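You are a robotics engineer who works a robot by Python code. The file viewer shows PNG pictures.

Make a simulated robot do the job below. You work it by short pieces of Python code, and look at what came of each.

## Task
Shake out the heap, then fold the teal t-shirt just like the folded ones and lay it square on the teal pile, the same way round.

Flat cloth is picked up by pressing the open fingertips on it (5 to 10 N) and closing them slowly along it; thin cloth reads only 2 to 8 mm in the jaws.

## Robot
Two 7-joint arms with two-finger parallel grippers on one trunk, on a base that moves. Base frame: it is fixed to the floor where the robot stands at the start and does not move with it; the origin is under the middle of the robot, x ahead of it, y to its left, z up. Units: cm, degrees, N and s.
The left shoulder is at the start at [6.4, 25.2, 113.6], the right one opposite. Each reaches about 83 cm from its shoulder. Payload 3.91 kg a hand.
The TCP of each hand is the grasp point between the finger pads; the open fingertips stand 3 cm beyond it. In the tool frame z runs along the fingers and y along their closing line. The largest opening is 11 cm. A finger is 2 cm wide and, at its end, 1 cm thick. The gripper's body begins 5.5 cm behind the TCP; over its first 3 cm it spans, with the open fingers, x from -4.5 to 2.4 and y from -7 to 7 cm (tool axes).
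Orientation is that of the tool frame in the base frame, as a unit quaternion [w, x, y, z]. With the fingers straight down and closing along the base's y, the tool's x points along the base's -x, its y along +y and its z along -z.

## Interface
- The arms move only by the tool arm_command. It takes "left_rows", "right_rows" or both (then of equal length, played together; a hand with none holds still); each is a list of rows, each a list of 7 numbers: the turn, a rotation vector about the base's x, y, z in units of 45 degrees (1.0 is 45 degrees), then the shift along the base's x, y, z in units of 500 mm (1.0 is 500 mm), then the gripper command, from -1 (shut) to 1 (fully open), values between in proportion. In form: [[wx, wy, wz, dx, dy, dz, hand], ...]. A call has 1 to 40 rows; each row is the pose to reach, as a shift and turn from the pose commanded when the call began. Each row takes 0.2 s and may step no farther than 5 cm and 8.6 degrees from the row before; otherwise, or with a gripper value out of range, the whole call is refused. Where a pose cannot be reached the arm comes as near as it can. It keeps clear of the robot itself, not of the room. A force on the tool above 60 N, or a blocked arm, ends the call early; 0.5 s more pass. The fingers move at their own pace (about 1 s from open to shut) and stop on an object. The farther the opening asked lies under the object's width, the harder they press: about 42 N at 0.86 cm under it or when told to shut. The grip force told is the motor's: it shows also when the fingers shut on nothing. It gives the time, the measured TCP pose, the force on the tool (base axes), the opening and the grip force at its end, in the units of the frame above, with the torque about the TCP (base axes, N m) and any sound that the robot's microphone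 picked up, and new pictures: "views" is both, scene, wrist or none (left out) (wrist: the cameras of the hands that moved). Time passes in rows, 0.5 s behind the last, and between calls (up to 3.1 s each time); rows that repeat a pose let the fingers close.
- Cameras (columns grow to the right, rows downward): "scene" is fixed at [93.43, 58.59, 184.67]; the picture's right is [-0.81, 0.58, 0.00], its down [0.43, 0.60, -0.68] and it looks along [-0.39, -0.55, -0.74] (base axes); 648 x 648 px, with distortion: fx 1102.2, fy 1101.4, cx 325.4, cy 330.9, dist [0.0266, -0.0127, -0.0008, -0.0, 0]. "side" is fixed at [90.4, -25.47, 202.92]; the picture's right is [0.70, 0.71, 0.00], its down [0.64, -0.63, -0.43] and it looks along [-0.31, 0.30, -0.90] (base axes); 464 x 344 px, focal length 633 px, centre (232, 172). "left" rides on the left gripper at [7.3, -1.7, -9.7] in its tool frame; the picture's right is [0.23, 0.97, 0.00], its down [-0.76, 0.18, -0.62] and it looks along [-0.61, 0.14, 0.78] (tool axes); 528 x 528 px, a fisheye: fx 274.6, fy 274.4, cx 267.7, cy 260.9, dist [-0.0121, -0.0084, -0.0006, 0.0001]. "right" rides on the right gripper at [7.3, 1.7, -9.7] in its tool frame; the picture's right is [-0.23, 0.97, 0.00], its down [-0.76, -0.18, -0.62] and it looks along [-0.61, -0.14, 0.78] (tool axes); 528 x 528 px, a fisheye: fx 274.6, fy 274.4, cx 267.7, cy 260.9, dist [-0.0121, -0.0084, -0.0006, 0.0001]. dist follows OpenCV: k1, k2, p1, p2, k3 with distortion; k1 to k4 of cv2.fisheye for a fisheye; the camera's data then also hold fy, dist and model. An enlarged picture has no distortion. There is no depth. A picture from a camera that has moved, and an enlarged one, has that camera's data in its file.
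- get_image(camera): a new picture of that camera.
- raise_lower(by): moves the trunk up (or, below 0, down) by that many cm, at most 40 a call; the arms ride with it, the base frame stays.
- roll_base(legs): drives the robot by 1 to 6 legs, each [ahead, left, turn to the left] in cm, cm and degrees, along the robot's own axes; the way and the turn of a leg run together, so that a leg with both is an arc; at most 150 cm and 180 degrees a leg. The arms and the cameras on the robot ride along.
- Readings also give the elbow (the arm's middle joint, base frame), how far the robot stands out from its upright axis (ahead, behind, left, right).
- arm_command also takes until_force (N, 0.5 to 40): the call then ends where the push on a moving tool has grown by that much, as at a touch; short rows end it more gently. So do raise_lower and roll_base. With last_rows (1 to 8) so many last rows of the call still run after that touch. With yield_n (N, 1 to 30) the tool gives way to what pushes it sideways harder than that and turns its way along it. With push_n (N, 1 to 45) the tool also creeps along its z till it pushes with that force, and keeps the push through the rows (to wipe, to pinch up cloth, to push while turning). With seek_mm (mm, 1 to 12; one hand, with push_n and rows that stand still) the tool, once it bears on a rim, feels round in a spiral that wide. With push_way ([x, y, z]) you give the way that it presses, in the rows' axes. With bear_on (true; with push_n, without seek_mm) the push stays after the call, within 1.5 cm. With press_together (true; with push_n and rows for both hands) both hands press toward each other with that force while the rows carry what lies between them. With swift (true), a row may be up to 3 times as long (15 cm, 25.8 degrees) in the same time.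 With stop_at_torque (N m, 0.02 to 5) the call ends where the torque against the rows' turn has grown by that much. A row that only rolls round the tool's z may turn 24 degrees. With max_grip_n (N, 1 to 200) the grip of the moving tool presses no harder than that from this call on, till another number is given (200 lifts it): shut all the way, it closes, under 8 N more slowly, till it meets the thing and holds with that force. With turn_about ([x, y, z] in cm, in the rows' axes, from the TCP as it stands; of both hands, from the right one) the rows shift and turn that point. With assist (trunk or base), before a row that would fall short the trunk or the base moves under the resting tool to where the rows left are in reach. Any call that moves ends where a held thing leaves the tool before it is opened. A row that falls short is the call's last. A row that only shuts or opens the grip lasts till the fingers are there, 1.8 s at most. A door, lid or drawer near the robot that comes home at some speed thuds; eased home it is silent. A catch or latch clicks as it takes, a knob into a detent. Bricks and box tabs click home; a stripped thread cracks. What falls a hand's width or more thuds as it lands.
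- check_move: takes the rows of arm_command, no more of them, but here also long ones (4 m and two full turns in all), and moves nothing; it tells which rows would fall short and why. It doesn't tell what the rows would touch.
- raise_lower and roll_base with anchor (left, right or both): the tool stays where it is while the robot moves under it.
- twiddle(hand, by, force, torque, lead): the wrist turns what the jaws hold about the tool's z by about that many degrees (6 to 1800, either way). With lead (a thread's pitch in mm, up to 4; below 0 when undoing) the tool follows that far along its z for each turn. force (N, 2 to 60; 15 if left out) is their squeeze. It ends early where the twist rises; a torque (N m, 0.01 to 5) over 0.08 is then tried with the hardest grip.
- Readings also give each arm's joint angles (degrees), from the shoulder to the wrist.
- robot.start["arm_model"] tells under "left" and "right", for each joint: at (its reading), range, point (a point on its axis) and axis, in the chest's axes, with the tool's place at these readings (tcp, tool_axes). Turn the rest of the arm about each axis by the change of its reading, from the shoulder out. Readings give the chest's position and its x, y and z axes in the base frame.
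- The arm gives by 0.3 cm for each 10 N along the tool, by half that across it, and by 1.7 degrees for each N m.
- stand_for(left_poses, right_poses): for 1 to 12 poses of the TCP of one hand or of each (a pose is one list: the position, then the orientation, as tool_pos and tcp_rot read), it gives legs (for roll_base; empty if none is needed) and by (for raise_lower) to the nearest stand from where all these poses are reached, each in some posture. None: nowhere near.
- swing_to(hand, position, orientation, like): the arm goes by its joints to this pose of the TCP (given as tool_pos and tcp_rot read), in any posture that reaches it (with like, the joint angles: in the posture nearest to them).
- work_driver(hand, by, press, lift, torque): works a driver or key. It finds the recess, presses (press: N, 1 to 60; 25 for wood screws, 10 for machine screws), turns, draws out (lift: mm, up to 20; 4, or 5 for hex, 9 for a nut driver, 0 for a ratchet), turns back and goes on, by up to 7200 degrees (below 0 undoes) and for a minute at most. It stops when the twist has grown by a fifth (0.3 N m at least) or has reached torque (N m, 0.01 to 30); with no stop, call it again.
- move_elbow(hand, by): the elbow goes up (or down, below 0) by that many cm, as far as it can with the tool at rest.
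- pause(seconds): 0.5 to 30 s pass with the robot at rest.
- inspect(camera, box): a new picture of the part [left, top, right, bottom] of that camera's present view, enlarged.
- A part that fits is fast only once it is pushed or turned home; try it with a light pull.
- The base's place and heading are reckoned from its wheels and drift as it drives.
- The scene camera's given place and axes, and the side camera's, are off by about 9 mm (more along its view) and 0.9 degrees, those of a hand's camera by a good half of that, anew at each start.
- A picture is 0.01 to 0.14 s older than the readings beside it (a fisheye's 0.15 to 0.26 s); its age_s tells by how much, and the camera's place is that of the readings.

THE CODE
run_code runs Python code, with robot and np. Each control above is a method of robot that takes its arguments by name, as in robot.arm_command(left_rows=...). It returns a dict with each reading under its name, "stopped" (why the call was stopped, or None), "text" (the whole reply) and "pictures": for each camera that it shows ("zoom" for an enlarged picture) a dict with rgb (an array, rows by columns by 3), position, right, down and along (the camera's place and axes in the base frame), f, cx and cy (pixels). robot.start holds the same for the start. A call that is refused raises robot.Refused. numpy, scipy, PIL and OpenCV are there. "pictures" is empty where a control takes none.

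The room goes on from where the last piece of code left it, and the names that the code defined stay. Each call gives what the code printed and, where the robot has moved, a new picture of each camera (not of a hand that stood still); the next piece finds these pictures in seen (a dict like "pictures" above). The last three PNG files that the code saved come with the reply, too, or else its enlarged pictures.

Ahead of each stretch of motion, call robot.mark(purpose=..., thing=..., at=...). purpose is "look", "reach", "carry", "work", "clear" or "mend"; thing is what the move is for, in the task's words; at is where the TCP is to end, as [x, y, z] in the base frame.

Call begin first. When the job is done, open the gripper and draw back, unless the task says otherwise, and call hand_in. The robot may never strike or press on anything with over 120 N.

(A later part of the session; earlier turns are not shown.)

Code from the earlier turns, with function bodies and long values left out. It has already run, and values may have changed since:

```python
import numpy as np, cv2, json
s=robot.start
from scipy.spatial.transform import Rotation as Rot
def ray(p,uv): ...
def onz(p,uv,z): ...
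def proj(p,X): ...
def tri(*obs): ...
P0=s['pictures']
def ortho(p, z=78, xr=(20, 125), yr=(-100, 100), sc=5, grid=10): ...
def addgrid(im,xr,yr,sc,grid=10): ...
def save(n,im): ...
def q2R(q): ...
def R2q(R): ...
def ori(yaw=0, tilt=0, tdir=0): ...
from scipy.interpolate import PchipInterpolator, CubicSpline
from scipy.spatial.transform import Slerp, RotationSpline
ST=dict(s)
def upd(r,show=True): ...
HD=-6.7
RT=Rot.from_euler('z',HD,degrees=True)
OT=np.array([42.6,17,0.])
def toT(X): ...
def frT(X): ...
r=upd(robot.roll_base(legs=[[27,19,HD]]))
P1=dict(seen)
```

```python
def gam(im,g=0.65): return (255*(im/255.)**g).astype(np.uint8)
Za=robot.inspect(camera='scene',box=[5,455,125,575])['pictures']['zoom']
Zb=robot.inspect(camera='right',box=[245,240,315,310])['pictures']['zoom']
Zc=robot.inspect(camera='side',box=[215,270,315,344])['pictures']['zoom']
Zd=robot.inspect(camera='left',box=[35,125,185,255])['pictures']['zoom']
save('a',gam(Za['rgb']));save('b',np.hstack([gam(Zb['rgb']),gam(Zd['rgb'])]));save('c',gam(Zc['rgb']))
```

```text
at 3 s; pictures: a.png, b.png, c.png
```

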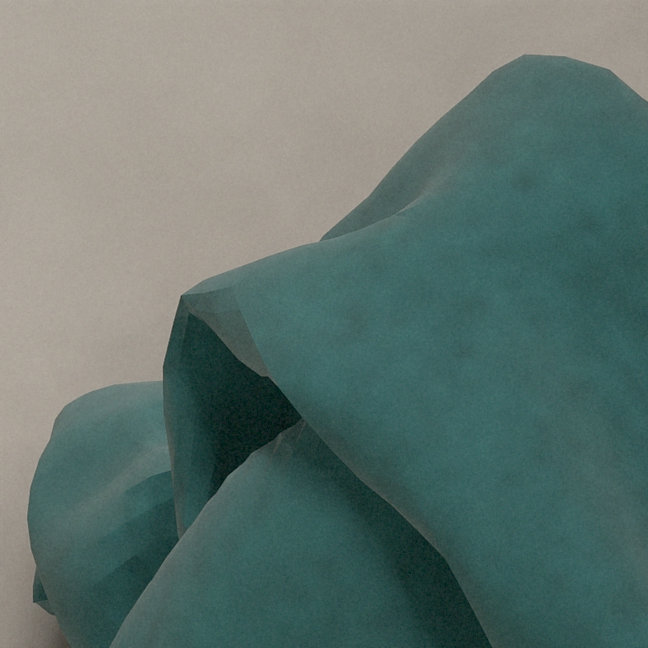

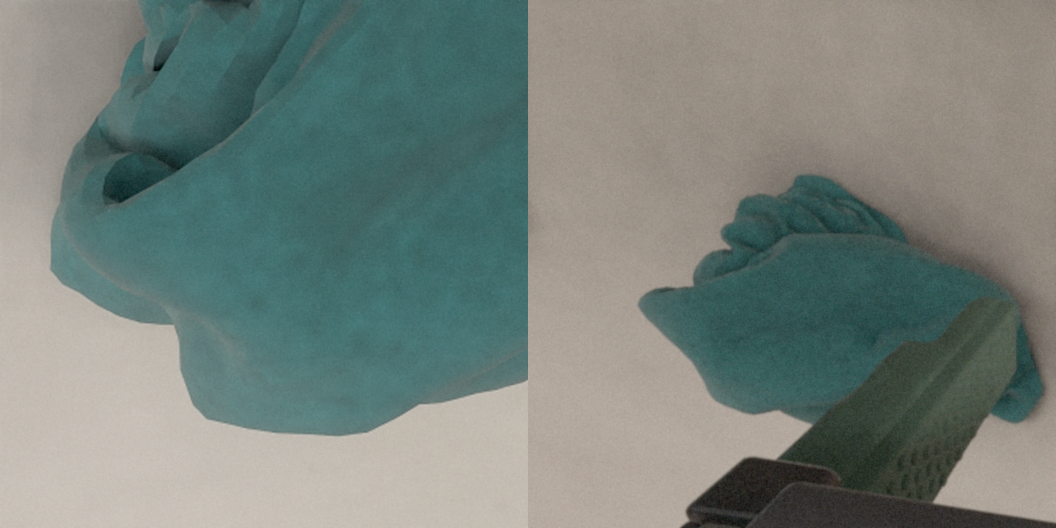

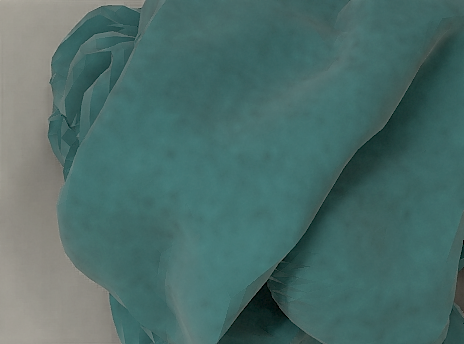

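```python
print('pucker',tri((Za,(303,420)),(Zc,(275,280))))
print('tip',tri((Za,(540,55)),(Zc,(70,255)),(Zb,(60,230)),(Zd,(113,303))))
print('corner',tri((Za,(183,295)),(Zb,(205,417))))
print('kink',tri((P1['scene'],(160,597)),(Zc,(345,25))))
print('kink2',tri((P1['scene'],(140,655)),(P1['side'],(312,282))))
def cur(h): return np.array(ST[h+'_tool_pos'],float), q2R(ST[h+'_tcp_rot'])
GR={'left':1.0,'right':1.0}
def g_of(cm): return float(np.clip(cm/11*2-1,-1,1))
def oT(yaw=0,tilt=0,tdir=0): return RT*ori(yaw,tilt,tdir)
def build(wps,speed=20,wspeed=38,nmin=2,ease=True,lim=(4.8,8.3),hold=0,start=None):
    """wps: {hand:[(posT,Rot or None,grip_cm or None),...]} equal length; smooth path through them"""
    hs=list(wps); K=len(wps[hs[0]])
    D={}
    for h in hs:
        p0,R0=cur(h) if not(start and h in start) else start[h]
        P=[p0];R=[R0];G=[GR[h]]
        for w in wps[h]:
            P.append(P[-1] if w[0] is None else frT(w[0])); R.append(R[-1] if w[1] is None else w[1]); G.append(G[-1] if w[2] is None else g_of(w[2]))
        D[h]=(np.array(P),Rot.concatenate(R),np.array(G))
    dt=np.full(K,0.05)
    for h in hs:
        P,R,G=D[h]
        dt=np.maximum(dt,np.linalg.norm(np.diff(P,axis=0),axis=1)/speed)
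        dt=np.maximum(dt,np.degrees((R[1:]*R[:-1].inv()).magnitude())/wspeed)
    t=np.r_[0,np.cumsum(dt)]
    n=max(nmin,int(np.ceil(t[-1]/0.2)))
    while True:
        u=np.arange(1,n+1)/n
        if ease and n>3:
            a=min(0.3,2.0/n); v=np.minimum(1,np.minimum((np.arange(n)+.5)/n,1-(np.arange(n)+.5)/n)/a); u=np.cumsum(v)/v.sum()
        tt=np.clip(u*t[-1],0,t[-1]); out={}; ok=True
        for h in hs:
            P,R,G=D[h]
            pp=PchipInterpolator(t,P)(tt) if K>1 else P[0]+np.outer(u,P[1]-P[0])
            rr=Slerp(t,R)(tt); gg=np.interp(tt,t,G)
            rv=(rr*R[0].inv()).as_rotvec(degrees=True)
            rows=np.c_[rv/45,(pp-P[0])/50,gg]
            st=np.linalg.norm(np.diff(np.vstack([P[0],pp]),axis=0),axis=1).max()
            ra=Rot.concatenate([R[0],rr]); sa=np.degrees((ra[1:]*ra[:-1].inv()).magnitude()).max()
            sb=np.linalg.norm(np.diff(np.vstack([np.zeros(3),rv]),axis=0),axis=1).max()
            if st>lim[0] or max(sa,sb)>lim[1]: ok=False
            if hold: rows=np.vstack([rows]+[rows[-1:]]*hold)
            out[h+'_rows']=rows.round(5).tolist()
        if ok or n>120: break
        n+=1
    return out
def chk(wps,**kw):
    rows=build(wps,**kw); n=len(list(rows.values())[0])
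    if n>40: rows={k:[v[int(i)] for i in np.linspace(0,n-1,40)] for k,v in rows.items()}
    r=robot.check_move(**rows); print(n,'rows:',r['text']); return r
def go(wps,opts={},show=True,**kw):
    rows=build(wps,**kw)
    r=robot.arm_command(**rows,**opts)
    for k,v in rows.items(): GR[k[:-5]]=v[-1][6]
    upd(r,show)
    ex=[l for l in r['text'].split('\n') if not l.startswith(('left_','right_','t:','chest','stands','robot x','trunk'))]
    if ex: print('  >>',ex)
    return r
def mark(purpose,thing,atT): robot.mark(purpose=purpose,thing=thing,at=[round(float(v),1) for v in frT(atT)])
print(toT([75,2,89]))
```

```text
pucker (array([79.95, -4.39, 91.15]), [0.48, 0.48])
tip (array([72.91, -9.34, 90.48]), [0.23, 0.44, 0.38, 0.79])
corner (array([80.86, -8.55, 90.21]), [0.2, 0.2])
kink (array([74.74,  5.56, 87.81]), [0.65, 0.65])
kink2 (array([78.59,  8.39, 85.14]), [0.95, 0.95])
[ 33.9287901  -11.11742786  89.        ]
at 3 s; pictures: none, as the robot has not moved
```

```python
gp=toT([76,-1,90]); print(gp)
wL=[([gp[0]-2,gp[1]+6,102],oT(-60,10,-70),9.5),([gp[0],gp[1],90],oT(-75,10,-75),9.5)]
wR=[([12,-30,118],oT(35,35,60),None),([12,-41,119],oT(70,65,70),None)]
r=chk({'left':wL,'right':wR})
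r=chk({'left':wL+[([28,-8,120],oT(-70,45,-70),0),([23,-7,158],oT(-60,100,-60),0)]})
```

```text
[ 35.27197296 -13.98026907  90.        ]
15 rows: right hand would fall short: row 1, 2, 3, 4, 5, 6, 7, 8, 9, 10, 11, 12, 13, 14, 15 (row 1: the arm would meet the robot's body; short by 0.3 cm and 1.0 degrees; another posture of the arm reaches the last pose; with assist the robot looks for a place from which the rows are in reach)
34 rows: left hand would fall short: row 28, 29, 30, 31, 32, 33, 34 (row 28: the arm would meet the robot's body; short by 3.8 cm and 5.0 degrees; the last pose is in reach with the trunk moved by -5.0 cm; with assist the robot looks for a place from which the rows are in reach)
at 3 s; pictures: scene, side
```

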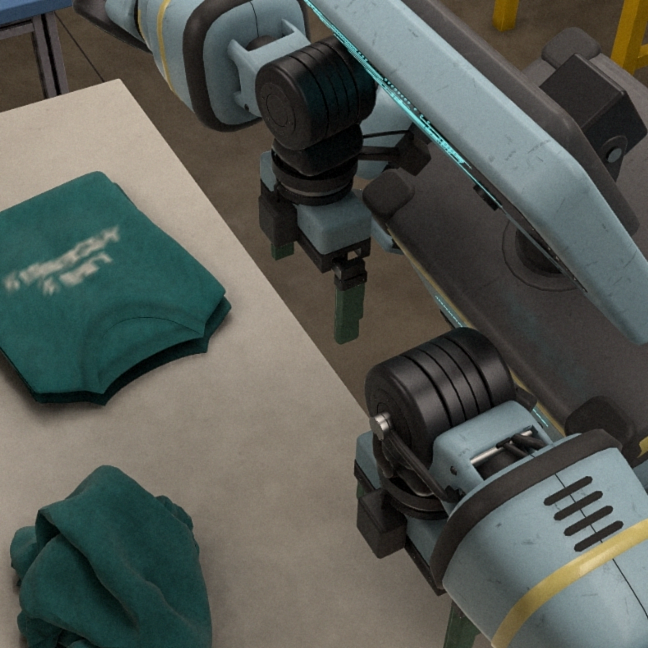

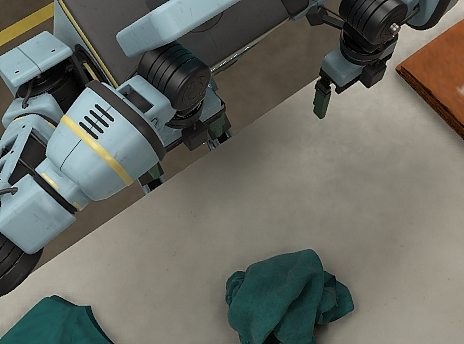

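```python
for wR in ([([22,-27,116],oT(15,15,40),None),([24,-43,118],oT(70,65,80),None)],
           [([24,-25,114],oT(15,10,40),None),([28,-43,116],oT(85,65,90),None)],
           [([22,-30,114],oT(15,10,40),None),([18,-45,116],oT(65,60,65),None)]):
    r=chk({'left':wL,'right':wR})
for top in ([([33,-8,120],oT(-70,45,-70),0),([30,-4,158],oT(-60,100,-60),0)],
            [([33,-8,120],oT(-70,45,-70),0),([32,-4,158],oT(-80,100,-80),0)],
            [([33,-8,120],oT(-60,45,-60),0),([32,0,160],oT(-50,115,-50),0)],
            [([33,-8,120],oT(-60,45,-60),0),([35,0,164],oT(-60,120,-60),0)]):
    r=chk({'left':wL+top})
```

```text
19 rows: right hand would fall short: row 15, 16, 17, 18, 19 (row 15: joint 6, 7 at its end (1 is at the shoulder); short by 0.7 cm and 3.0 degrees; another posture of the arm reaches the last pose; with assist the robot looks for a place from which the rows are in reach)
21 rows: right hand would fall short: row 15, 16, 17, 18, 19, 20, 21 (row 15: joint 6, 7 at its end (1 is at the shoulder); short by 0.7 cm and 3.0 degrees; another posture of the arm reaches the last pose; with assist the robot looks for a place from which the rows are in reach)
18 rows: right hand would fall short: row 13, 14, 15, 16, 17, 18 (row 13: joint 7 at its end (1 is at the shoulder); short by 1.6 cm and 7.0 degrees; another posture of the arm reaches the last pose; with assist the robot looks for a place from which the rows are in reach)
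34 rows: every row is in reach
34 rows: every row is in reach
35 rows: every row is in reach
36 rows: every row is in reach
at 3 s; pictures: scene, side
```

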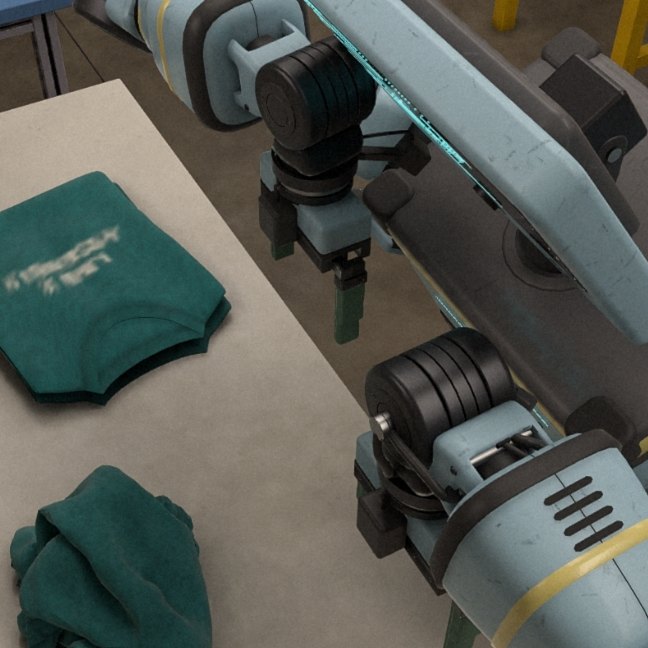

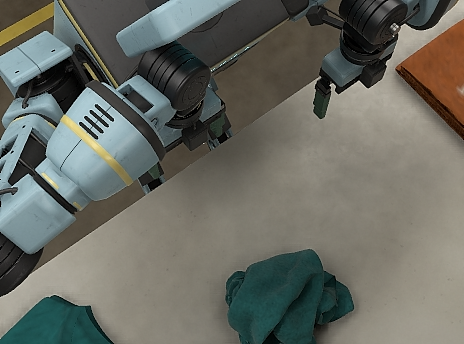

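```python
from scipy.optimize import least_squares
AM=s['arm_model']
def chest():
    return np.array(ST['chest position']),np.array(ST['chest axes']).T
print(np.array(s['chest axes']))
def fk(h,q,ch=None):
    m=AM[h]; R=np.eye(3); t=np.zeros(3); pts=[]
    for i in range(7):
        a=np.array(m['axis'][i]);a=a/np.linalg.norm(a);p=np.array(m['point'][i])
        pts.append(R@p+t)
        Ri=Rot.from_rotvec(a*np.radians(q[i]-m['at'][i])).as_matrix()
        t=R@(p-Ri@p)+t; R=R@Ri
    c,C=ch or chest()
    return C@(R@np.array(m['tcp'])+t)+c, C@R@np.array(m['tool_axes']).T, np.array([C@p+c for p in pts])
for h in('left','right'):
    p,R,pts=fk(h,ST[h+'_joint angles']); print(p,ST[h+'_tool_pos'],np.degrees((Rot.from_matrix(R)*q2R(ST[h+'_tcp_rot']).inv()).magnitude()),pts[3],ST[h+'_elbow'])
def ik(h,pT,R,q0,w=0.02,ch=None):
    rg=np.array(AM[h]['range']); X=frT(pT); q0=np.clip(np.array(q0,float),rg[:,0]+3.1,rg[:,1]-3.1)
    def f(q):
        p,Rm,_=fk(h,q,ch)
        return np.r_[p-X,(Rot.from_matrix(Rm)*R.inv()).as_rotvec(degrees=True)*.5,w*(q-q0)*.1]
    r=least_squares(f,q0,bounds=(rg[:,0]+3,rg[:,1]-3))
    return r.x,np.linalg.norm(r.fun[:6])
def sols(h,pT,R,n=14):
    rg=np.array(AM[h]['range']); rs=np.random.RandomState(0); out=[]
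    for i in range(n):
        q0=np.r_[rs.uniform(30,140),rs.uniform(10,70),rs.uniform(-90,20),rs.uniform(40,110),rs.uniform(-150,150),rs.uniform(-90,90),rs.uniform(-150,150)]
        q,e=ik(h,pT,R,q0)
        if e<.3: out.append(q)
    for q in sorted(out,key=lambda q:q[4]): print('  ',q.round(0),'elbow',toT(fk(h,q)[2][3]).round(0))
print('view');sols('right',[22,-43,118],oT(70,70,75))
print('down');sols('right',[30,-25,81],oT(0,0,0))
print('downL');sols('left',[30,25,81],oT(0,0,0))
```

```text
[[ 0.8925  0.     -0.4511]
 [ 0.      1.      0.    ]
 [ 0.4511  0.      0.8925]]
[ 63.079065    28.07735029 114.24694846] [63.07, 28.1, 114.21] 0.10292466587385697 [ 62.79557464  58.24179276 127.3093471 ] [62.79, 58.2, 127.29]
[ 53.0033804    0.87852691 116.35941186] [53.01, 0.89, 116.37] 0.1153205706995343 [ 52.52370387 -29.26929991 129.10850905] [52.51, -29.31, 129.11]
view
   [  43.  131.  -35.  105. -161.  -78. -103.] elbow [-11. -53. 134.]
   [  43.  131.  -35.  105. -161.  -78. -103.] elbow [-11. -53. 134.]
   [109. 102. -65. 105. -19.  78. 118.] elbow [-12. -60. 116.]
   [ 96. 104. -55. 105. -15.  77. 114.] elbow [-13. -59. 117.]
   [ 71. 111. -40. 105.  -5.  75. 103.] elbow [-13. -58. 122.]
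   [ 57. 119. -35. 105.   4.  75.  92.] elbow [-13. -57. 127.]
   [ 41. 132. -36. 105.  21.  79.  74.] elbow [-11. -52. 135.]
   [  58.   49.   35.  105.  125. -112.  -20.] elbow [  5. -53.  97.]
   [123. 101. -76. 105. 158. -79. -59.] elbow [-12. -60. 114.]
   [110. 102. -66. 105. 161. -78. -62.] elbow [-12. -60. 115.]
down
   [  67.   44.  -51.  113. -121.  102. -126.] elbow [ 10. -48.  95.]
   [  79.   49.  -67.  113. -115.   93. -122.] elbow [ 12. -50. 100.]
   [  93.   51.  -85.  113. -109.   83. -118.] elbow [ 13. -51. 104.]
   [  96.   51.  -89.  113. -108.   81. -117.] elbow [ 14. -51. 105.]
   [ 107.   51. -102.  113. -104.   74. -115.] elbow [ 15. -50. 109.]
   [  56.   35.  -35.  113.   49. -112.   46.] elbow [  8. -44.  90.]
   [  56.   35.  -36.  113.   49. -112.   46.] elbow [  8. -44.  90.]
   [  68.   45.  -53.  113.   60. -100.   54.] elbow [ 10. -48.  96.]
   [ 71.  46. -57. 113.  61. -98.  56.] elbow [ 11. -49.  97.]
   [ 76.  48. -63. 113.  64. -95.  57.] elbow [ 11. -49.  99.]
downL
   [  66.   47.  -50.  113. -120.  100. -130.] elbow [ 9. 47. 96.]
   [  77.   52.  -65.  112. -114.   92. -125.] elbow [ 10.  48. 100.]
   [  91.   54.  -82.  112. -109.   83. -122.] elbow [ 11.  49. 105.]
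   [  94.   55.  -86.  113. -108.   82. -121.] elbow [ 12.  49. 105.]
   [ 105.   54. -100.  112. -104.   75. -119.] elbow [ 13.  49. 109.]
   [  54.   37.  -32.  112.   49. -112.   41.] elbow [ 7. 43. 90.]
   [  56.   40.  -35.  112.   51. -109.   44.] elbow [ 7. 44. 92.]
   [ 69.  49. -54. 112.  61. -98.  52.] elbow [ 9. 47. 97.]
   [ 71.  50. -57. 112.  63. -96.  52.] elbow [ 9. 48. 98.]
   [ 75.  51. -61. 112.  64. -94.  54.] elbow [10. 48. 99.]
at 3 s; pictures: none, as the robot has not moved
```

```python
def oH(head,pitch,roll=0):
    """fingers point to table-heading head, pitch up; roll 0: camera beneath, 180: on top, about finger axis"""
    return oT(head,90+pitch,head)*Rot.from_euler('z',roll,degrees=True)
wL=[([gp[0]-2,gp[1]+6,102],oT(-60,10,-70),9.5),([gp[0],gp[1],90],oT(-75,10,-75),9.5)]
for wR in ([([22,-29,118],oT(-35,25,60),None),([23,-44,130],oH(72,-15,180),None)],
           [([22,-29,118],oT(-35,25,60),None),([20,-46,132],oH(65,-10,180),None)],
           [([22,-29,118],oT(-35,25,60),None),([20,-46,132],oH(65,-15,150),None)]):
    print(wR[1][1].apply([1,0,0]).round(2), np.degrees((wR[1][1]*cur('right')[1].inv()).magnitude()))
    r=chk({'left':wL,'right':wR})
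sols('right',[20,-46,132],oH(65,-10,180),8)
```

```text
[0.11 0.24 0.97] 124.48945717174846
21 rows: every row is in reach
[0.09 0.15 0.98] 131.48910651320486
22 rows: every row is in reach
[-0.31  0.45  0.84] 108.59588356335091
19 rows: every row is in reach
   [110. 101. -45.  97. -16.  78. -48.] elbow [-12. -60. 116.]
   [103. 103. -40.  97. -14.  77. -50.] elbow [-13. -59. 117.]
   [101. 103. -39.  97. -13.  77. -51.] elbow [-13. -59. 117.]
   [ 92. 106. -34.  97.  -9.  76. -55.] elbow [-14. -59. 119.]
   [ 83. 111. -31.  97.  -2.  76. -61.] elbow [-15. -58. 122.]
   [  80.   58.   30.   97.  125. -105.  169.] elbow [  7. -55. 106.]
   [134.  98. -64.  97. 159. -79. 137.] elbow [-10. -60. 114.]
   [122.  99. -54.  97. 161. -79. 135.] elbow [-11. -60. 115.]
at 3 s; pictures: scene, side
```

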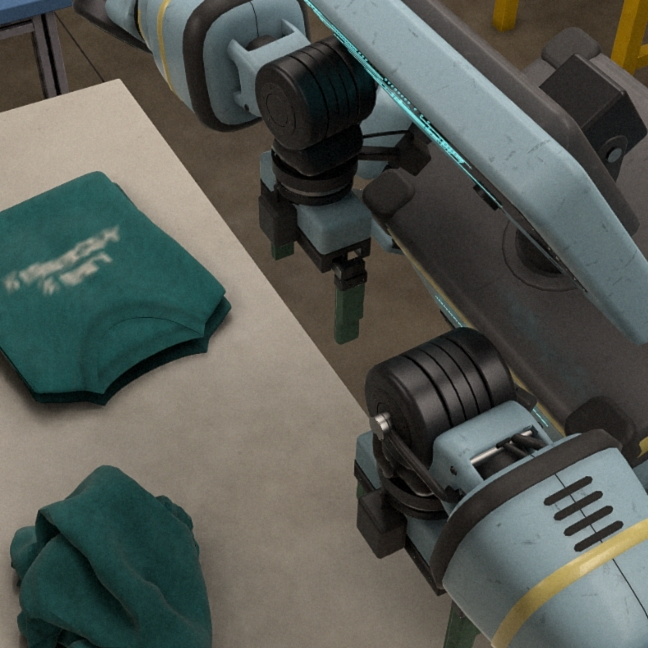

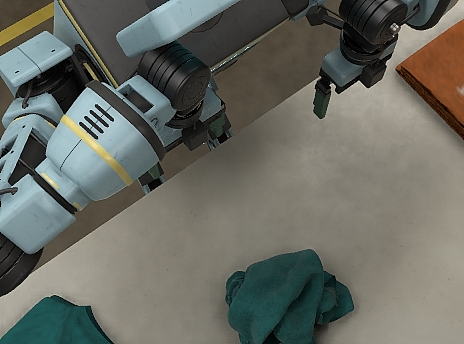

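```python
wR=[([22,-29,118],oT(-35,25,60),None),([22,-45,130],oH(72,5,180),None)]
r=chk({'left':wL,'right':wR})
if 'every row' in r['text']:
    mark('reach','the heap',[gp[0],gp[1],90])
    r=go({'left':wL,'right':wR})
```

```text
23 rows: every row is in reach
stopped: None t 7.7
  left [75.98, -1.07, 90.04] T [ 35.3 -14.1  90. ] F [-0.2, 0.2, 1.1] gap 9.5 gf 0.1 J [114.5, -4.9, -95.7, 72.2, 89.1, -74.3, 2.1]
  right [59.21, -30.23, 129.98] T [ 22. -45. 130.] F [-1.3, -0.1, 0.7] gap 11.01 gf 0.1 J [132.9, 99.6, -77.2, 99.0, -2.1, 72.2, -61.4]
  >> ["left joints allow a turn about the tool's z of: [170.0, -170.0]", "right joints allow a turn about the tool's z of: [240.0, -110.0]"]
at 8 s; pictures: scene, right, left, side
```

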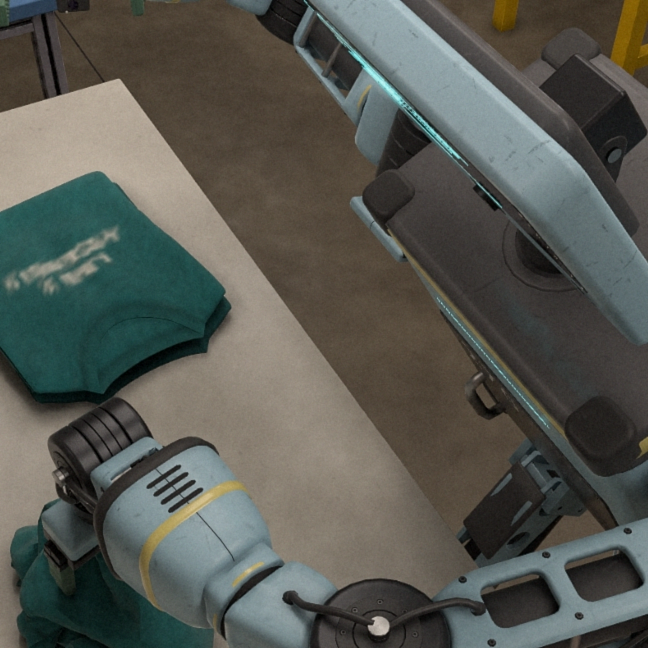

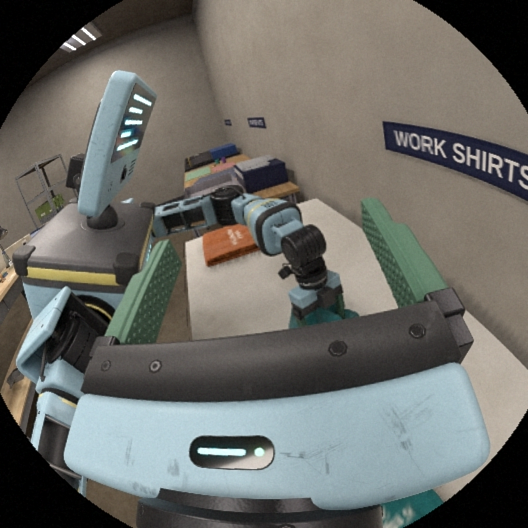

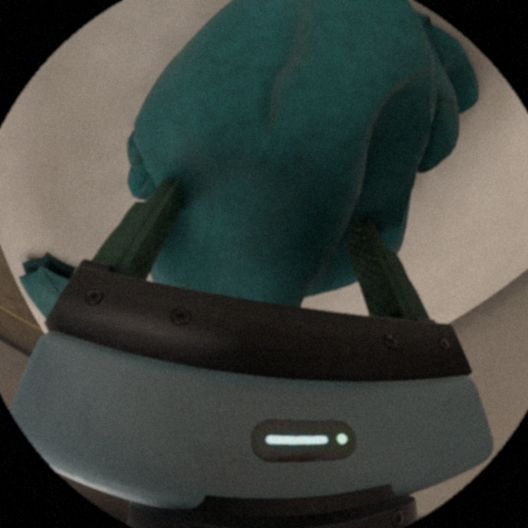

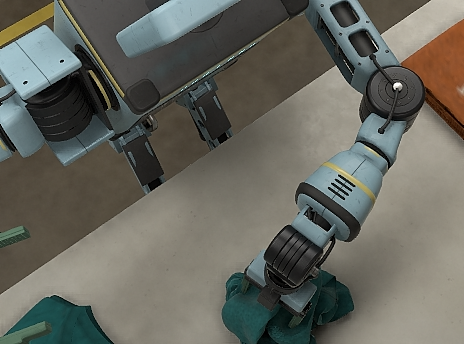

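```python
mark('work','the heap',[gp[0],gp[1],89])
r=go({'left':[([gp[0],gp[1],89],None,0)]},nmin=6,hold=2,ease=False)
if ST['left_finger_gap']>0.1:
    mark('carry','the heap',[32,-3,160])
    r=go({'left':[([34,-9,120],oT(-68,45,-68),0),([32,-3,160],oT(-60,110,-60),0)]},speed=22)
```

```text
stopped: None t 9.9
  left [76.05, -0.95, 88.98] T [ 35.3 -13.9  89. ] F [0.1, 0.4, 1.2] gap 1.22 gf 40.1 J [113.4, -4.8, -96.1, 72.0, 88.3, -73.6, 1.7]
  right [59.2, -30.22, 129.99] T [ 22. -45. 130.] F [-1.4, -0.3, 0.9] gap 11.01 gf 0.0 J [132.9, 99.6, -77.1, 98.9, -2.2, 72.2, -61.4]
  >> ["left joints allow a turn about the tool's z of: [170.0, -170.0]"]
stopped: None t 14.2
  left [74.0, 10.34, 159.97] T [ 32.  -3. 160.] F [-0.7, -2.2, -2.2] gap 1.18 gf 39.8 J [143.5, 18.2, -49.5, 83.0, 71.3, -35.1, 33.1]
  right [59.2, -30.22, 129.99] T [ 22. -45. 130.] F [-1.5, -0.4, 0.7] gap 11.01 gf 0.1 J [132.8, 99.6, -77.2, 99.0, -2.2, 72.2, -61.5]
  >> ["left joints allow a turn about the tool's z of: [220.0, -160.0]"]
at 14 s; pictures: scene, left, side
```

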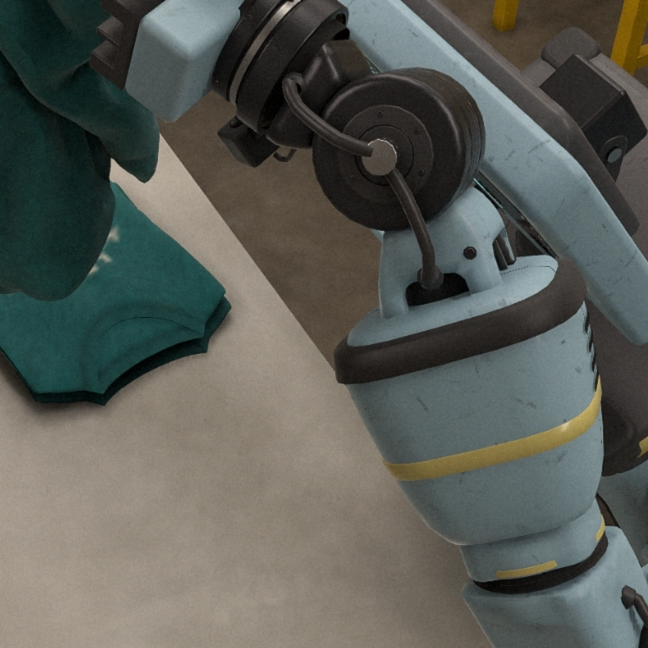

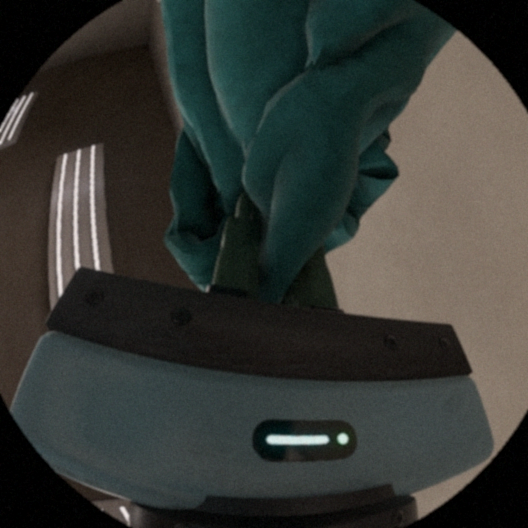

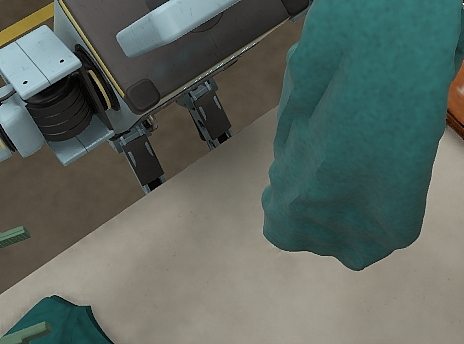

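```python
def pic(c): return robot.get_image(camera=c)['pictures'][c]
def zoom(c,box): return robot.inspect(camera=c,box=[int(b) for b in box])['pictures']['zoom']
Pr=pic('right'); save('a',cv2.resize(gam(Pr['rgb'],.8),None,fx=1.5,fy=1.5))
Z=zoom('right',[190,20,420,330]); save('b',cv2.resize(gam(Z['rgb'],.8),None,fx=1.5,fy=1.5))
```

```text
at 16 s; pictures: a.png, b.png
```

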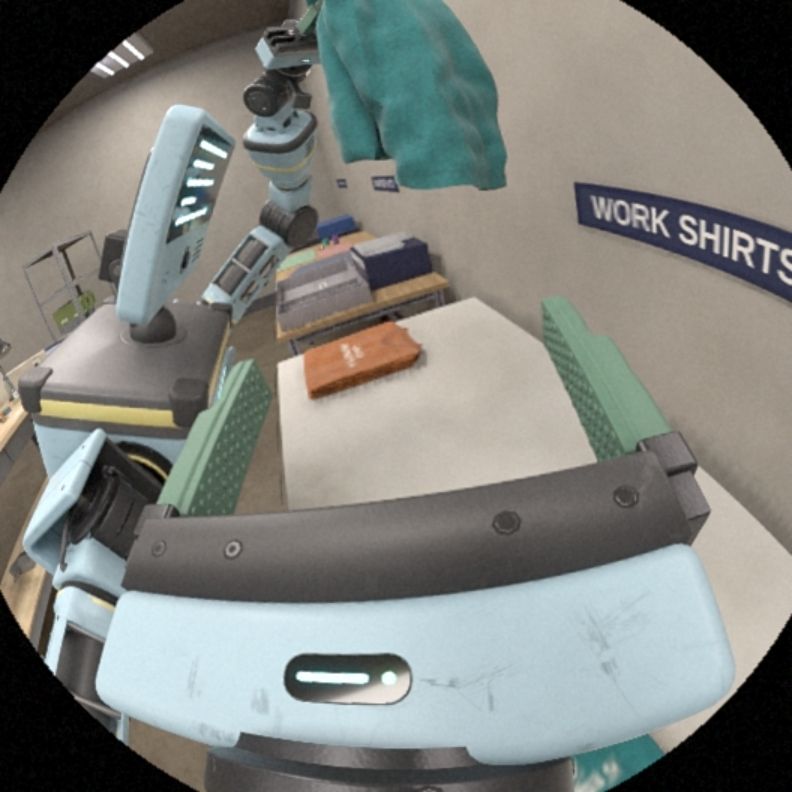

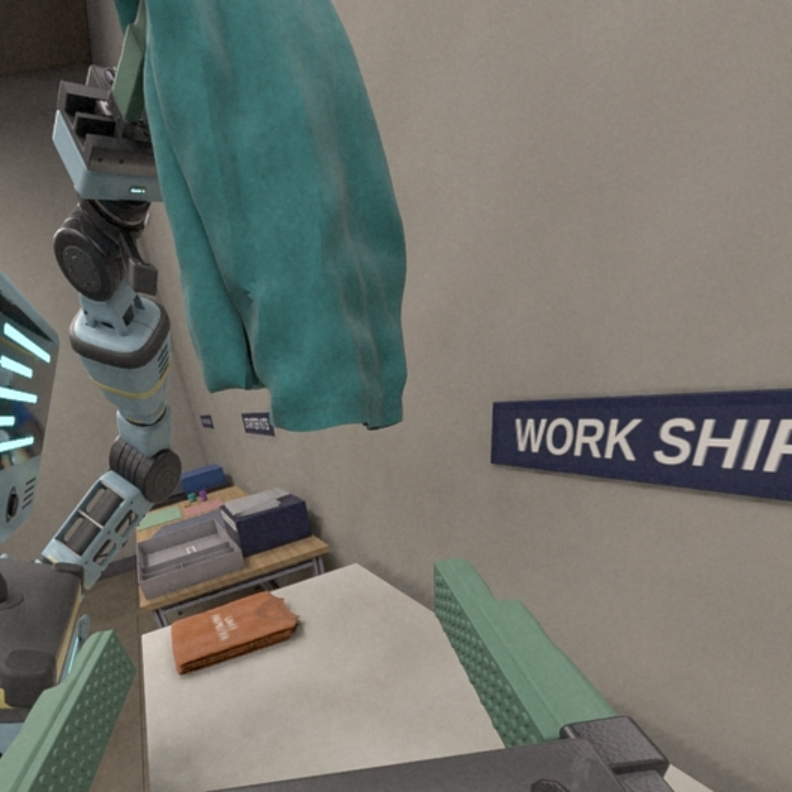

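```python
Z=zoom('right',[195,0,350,140]); Zl=zoom('left',[140,0,460,320]); Pl=pic('left'); Ps=pic('side'); Pc=pic('scene')
save('a',np.hstack([gam(Z['rgb'],.8),gam(Zl['rgb'])]))
save('b',gam(Pc['rgb']))
print(toT(tri((Pr,(330,124)),(Ps,(358,270)))[0]),tri((Pr,(330,124)),(Ps,(358,270))))
```

```text
[ 44.17514464 -11.3435222  130.34      ] (array([ 85.15,   0.58, 130.34]), [0.28, 0.28])
at 16 s; pictures: a.png, b.png
```

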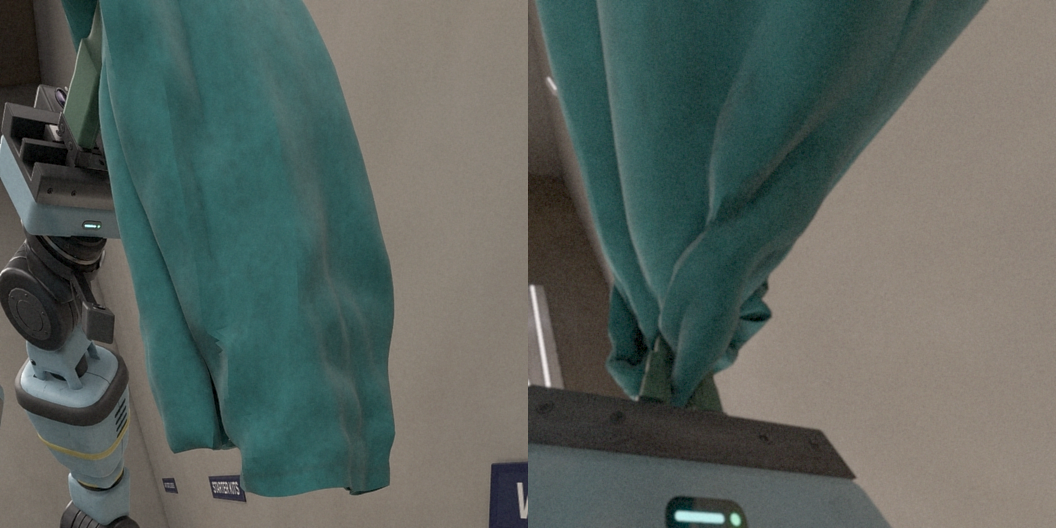

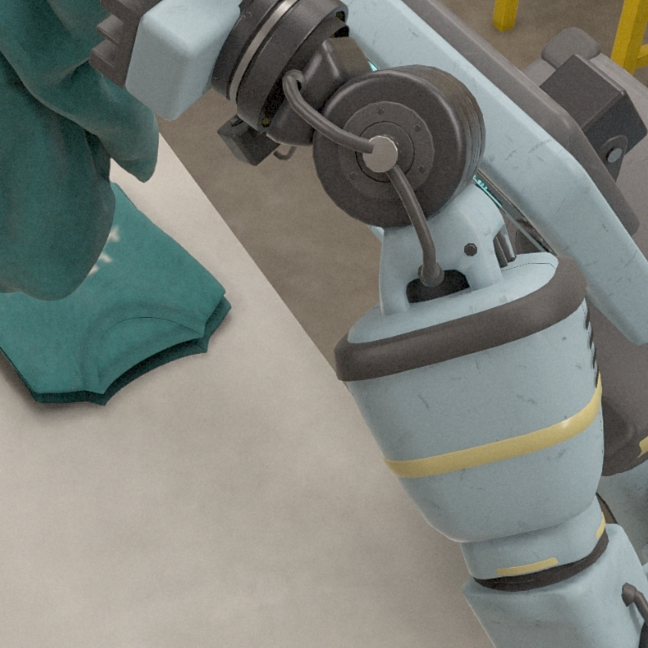

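```python
def rows_from(h,poses,g=None):
    p0,R0=cur(h); out=[]
    for p,R in poses:
        out.append(list((R*R0.inv()).as_rotvec(degrees=True)/45)+list((frT(p)-p0)/50)+[GR[h] if g is None else g])
    return np.array(out).round(5).tolist()
def raw(show=True,**kw):
    r=robot.arm_command(**kw)
    for h in('left','right'):
        if h+'_rows' in kw: GR[h]=kw[h+'_rows'][-1][6]
    upd(r,show)
    ex=[l for l in r['text'].split('\n') if not l.startswith(('left','right','t:','chest','stands','robot x','trunk'))]
    if ex: print('  >>',ex)
    return r
o=lambda pitch:oH(-60,pitch)
up=([33,-1,152],o(-8)); dn=([33,-4,138],o(-32))
poses=[([32.5,-3,155],o(5)),([33,-3,146],o(-14)),dn,dn]+[up,up,dn,dn]*3+[([33,-3,143],o(-28)),([33,-3,146],o(-25))]
rows=rows_from('left',poses)
c=robot.check_move(left_rows=rows); print(c['text'])
if 'every row' in c['text']:
    mark('work','shake out the heap',[33,-3,146])
    r=raw(left_rows=rows,swift=True)
    Pr=pic('right'); save('a',cv2.resize(gam(Pr['rgb'],.8),None,fx=1.5,fy=1.5))
```

```text
every row is in reach
stopped: None t 20.1
  left [74.98, 10.17, 146.06] T [ 33.   -3.  146.1] F [-0.4, -1.0, -1.1] gap 1.15 gf 39.1 J [147.9, 18.8, -56.6, 78.9, 99.3, -71.7, 16.3]
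  right [59.22, -30.21, 129.96] T [ 22.  -44.9 130. ] F [-1.4, -0.6, 0.8] gap 11.01 gf 0.0 J [132.8, 99.7, -77.2, 99.0, -2.1, 72.2, -61.5]
at 21 s; pictures: scene, left, side, a.png
```

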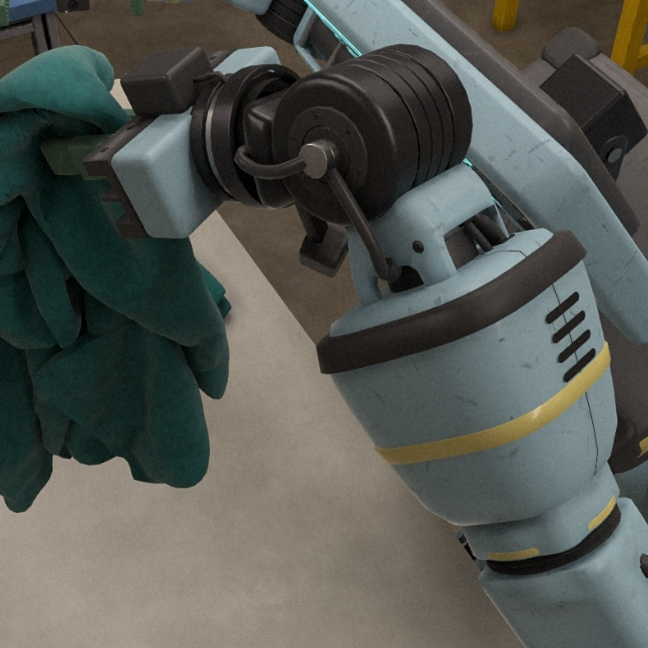

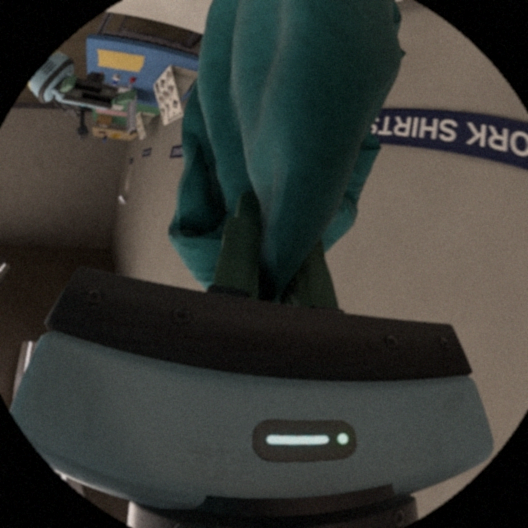

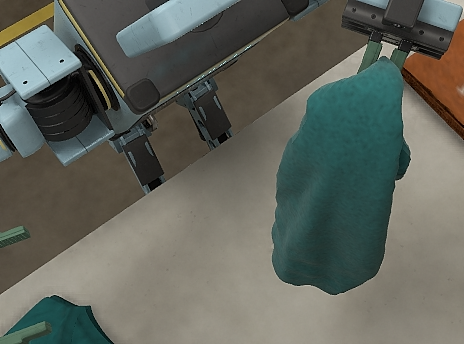

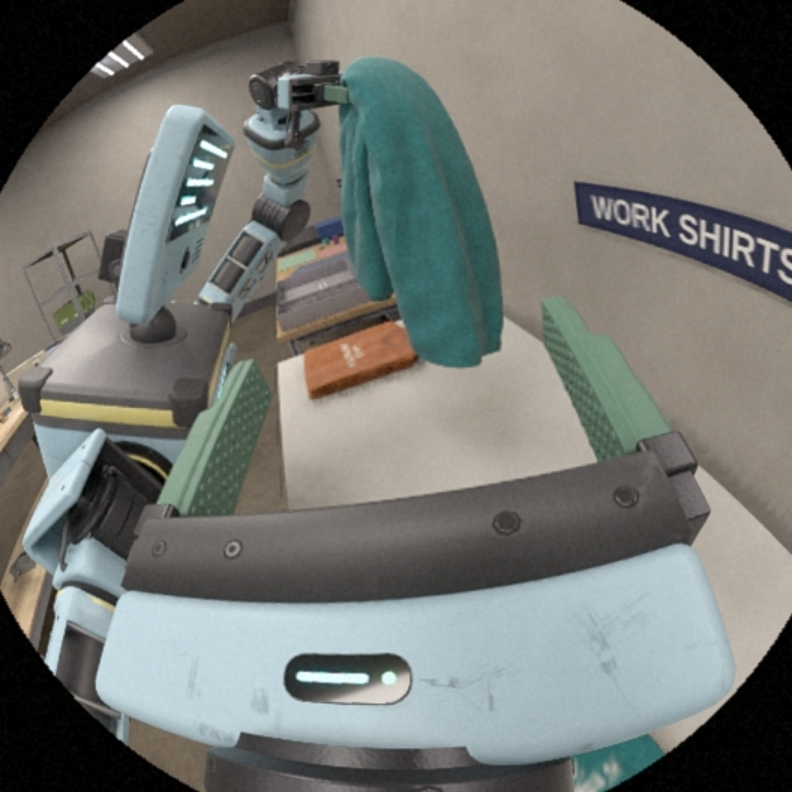

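```python
Zr=zoom('right',[210,100,360,250]); Zc=zoom('scene',[0,200,260,530]); Zs=zoom('side',[255,130,425,305]); Zr2=zoom('right',[210,30,360,180])
save('a',np.hstack([gam(Zr2['rgb'],.8),gam(Zr['rgb'],.8)])); save('b',cv2.resize(gam(Zc['rgb'],.55),None,fx=1.4,fy=1.4)); save('c',cv2.resize(gam(Zs['rgb'],.8),None,fx=1.6,fy=1.6))
```

```text
at 23 s; pictures: a.png, b.png, c.png
```

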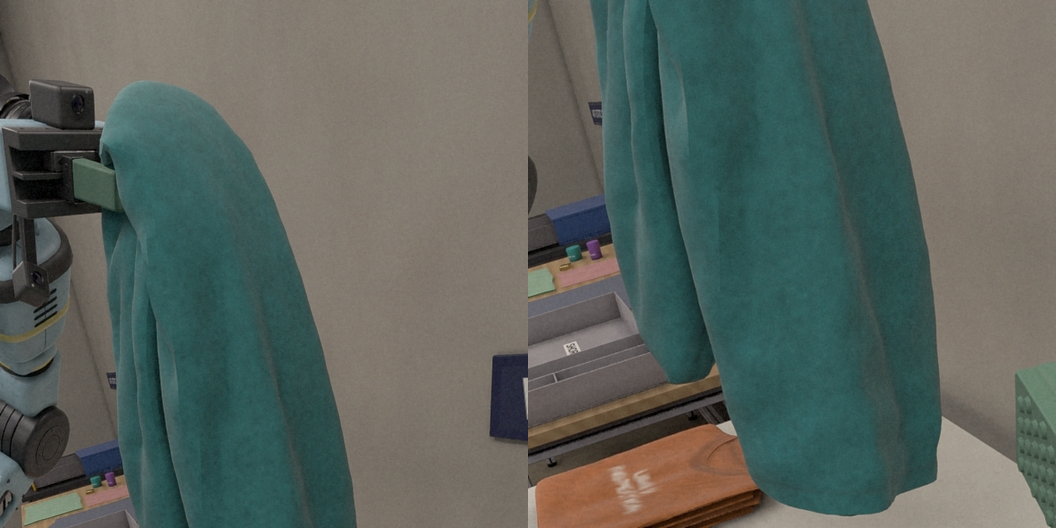

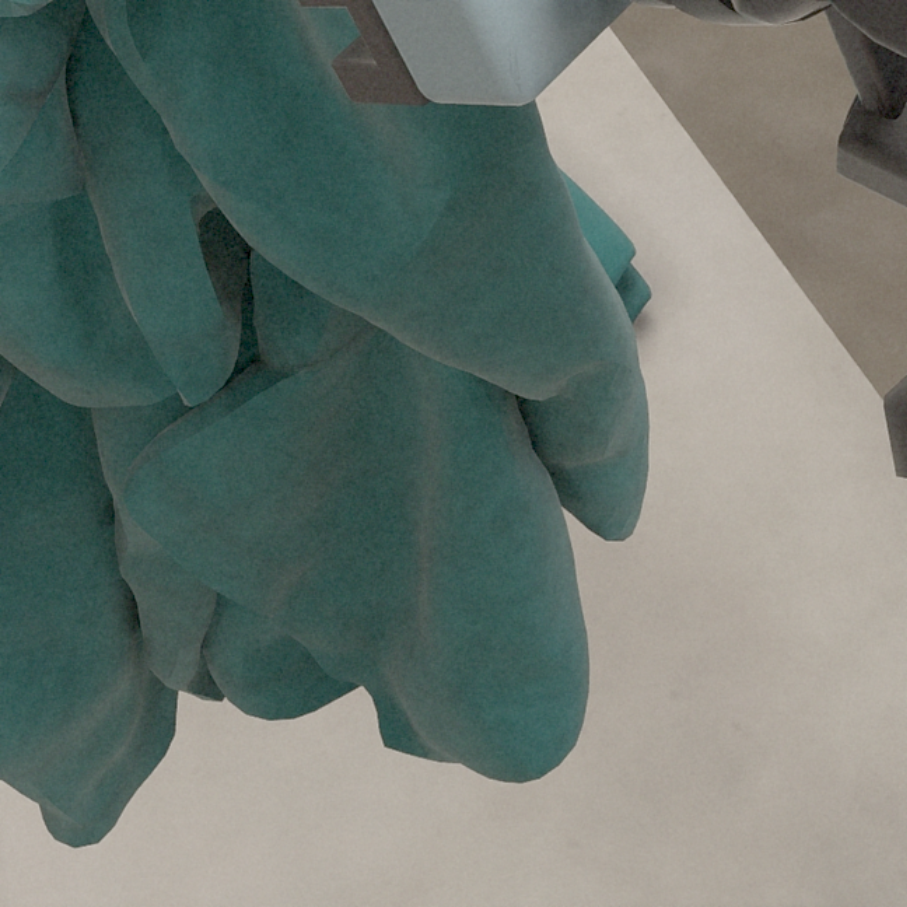

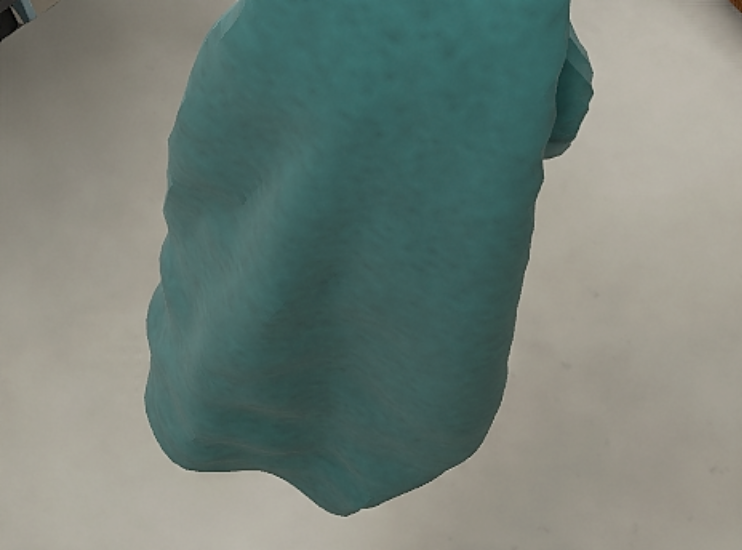

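```python
Zr=zoom('right',[280,180,350,250]); Zs=zoom('side',[300,250,375,305]); Zc=zoom('scene',[0,400,125,525])
save('a',np.hstack([gam(Zr['rgb'],.8),cv2.resize(gam(Zc['rgb'],.55),(528,528))])); save('c',cv2.resize(gam(Zs['rgb'],.8),None,fx=1.6,fy=1.6))
Pr=pic('right');Ps=pic('side');Pc=pic('scene')
X=tri((Pr,(319,243)),(Ps,(335,294)));print(X,toT(X[0]))
print(proj(Pc,X[0]))
```

```text
(array([ 82.38,   4.99, 104.55]), [1.5, 1.5]) [ 40.90954399  -7.28681758 104.55      ]
[[ 61.94993609 536.23212895]]
at 23 s; pictures: a.png, c.png
```

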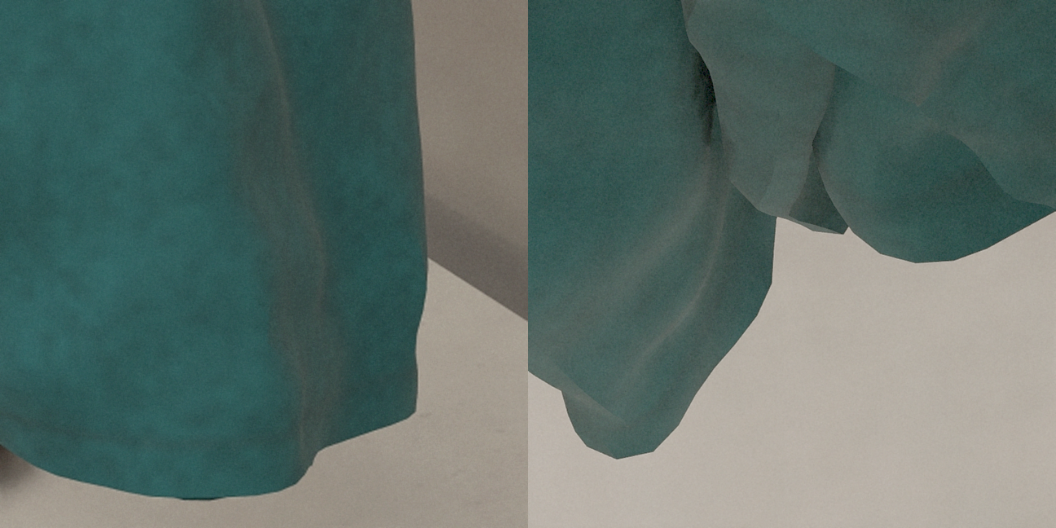

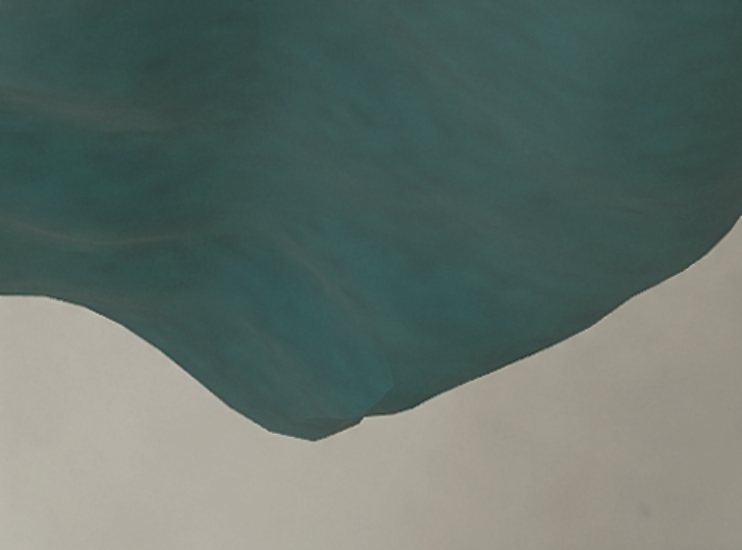

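```python
def T3(*o):
    X,e=tri(*o); return toT(X).round(1),e
print('tip',T3((Zr,(415,410)),(Zs,(315/1.6,440/1.6))), T3((Zr,(415,410)),(Zs,(315/1.6,440/1.6)),(Pc,(18,511))))
print('lobe',T3((Zr,(290,487)),(Ps,(284,282))),T3((Zr,(200,498)),(Ps,(278,277))))
print('lobe3',T3((Ps,(335,294)),(Pc,(18,511))))
def epi(pa,uv,pb,rng=(20,130)):
    d=ray(pa,uv)[0]; X=np.array(pa['position'])+np.outer(np.linspace(*rng,12),d); return X,proj(pb,X)
im=gam(Ps['rgb'],.8).copy(); im=cv2.resize(im,None,fx=2,fy=2); im2=gam(Pc['rgb'],.6).copy()
for uv,c in (((415,410),(255,0,0)),((300,480),(255,255,0)),((200,498),(255,0,255)),((0,445),(0,0,255))):
    X,u=epi(Zr,uv,Ps,(40,73)); 
    for x,a in zip(X,u): cv2.circle(im,(int(a[0]*2),int(a[1]*2)),3,c,-1); cv2.putText(im,'%d'%x[2],(int(a[0]*2)+3,int(a[1]*2)),0,.35,c)
    for x,a in zip(X,proj(Pc,X)): cv2.circle(im2,(int(a[0]),int(a[1])),3,c,-1); cv2.putText(im2,'%d'%x[2],(int(a[0])+3,int(a[1])),0,.35,c)
save('a',im);save('b',im2)
```

```text
tip (array([ 42.6,  -9.6, 107.6]), [0.36, 0.36]) (array([ 42.9,  -9.4, 107.4]), [0.15, 0.66, 0.54])
lobe (array([ 36.7, -14.5, 109.6]), [0.09, 0.09]) (array([ 35. , -14.4, 109.8]), [0.61, 0.61])
lobe3 (array([ 43. ,  -9.1, 107.9]), [0.44, 0.44])
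at 23 s; pictures: a.png, b.png
```

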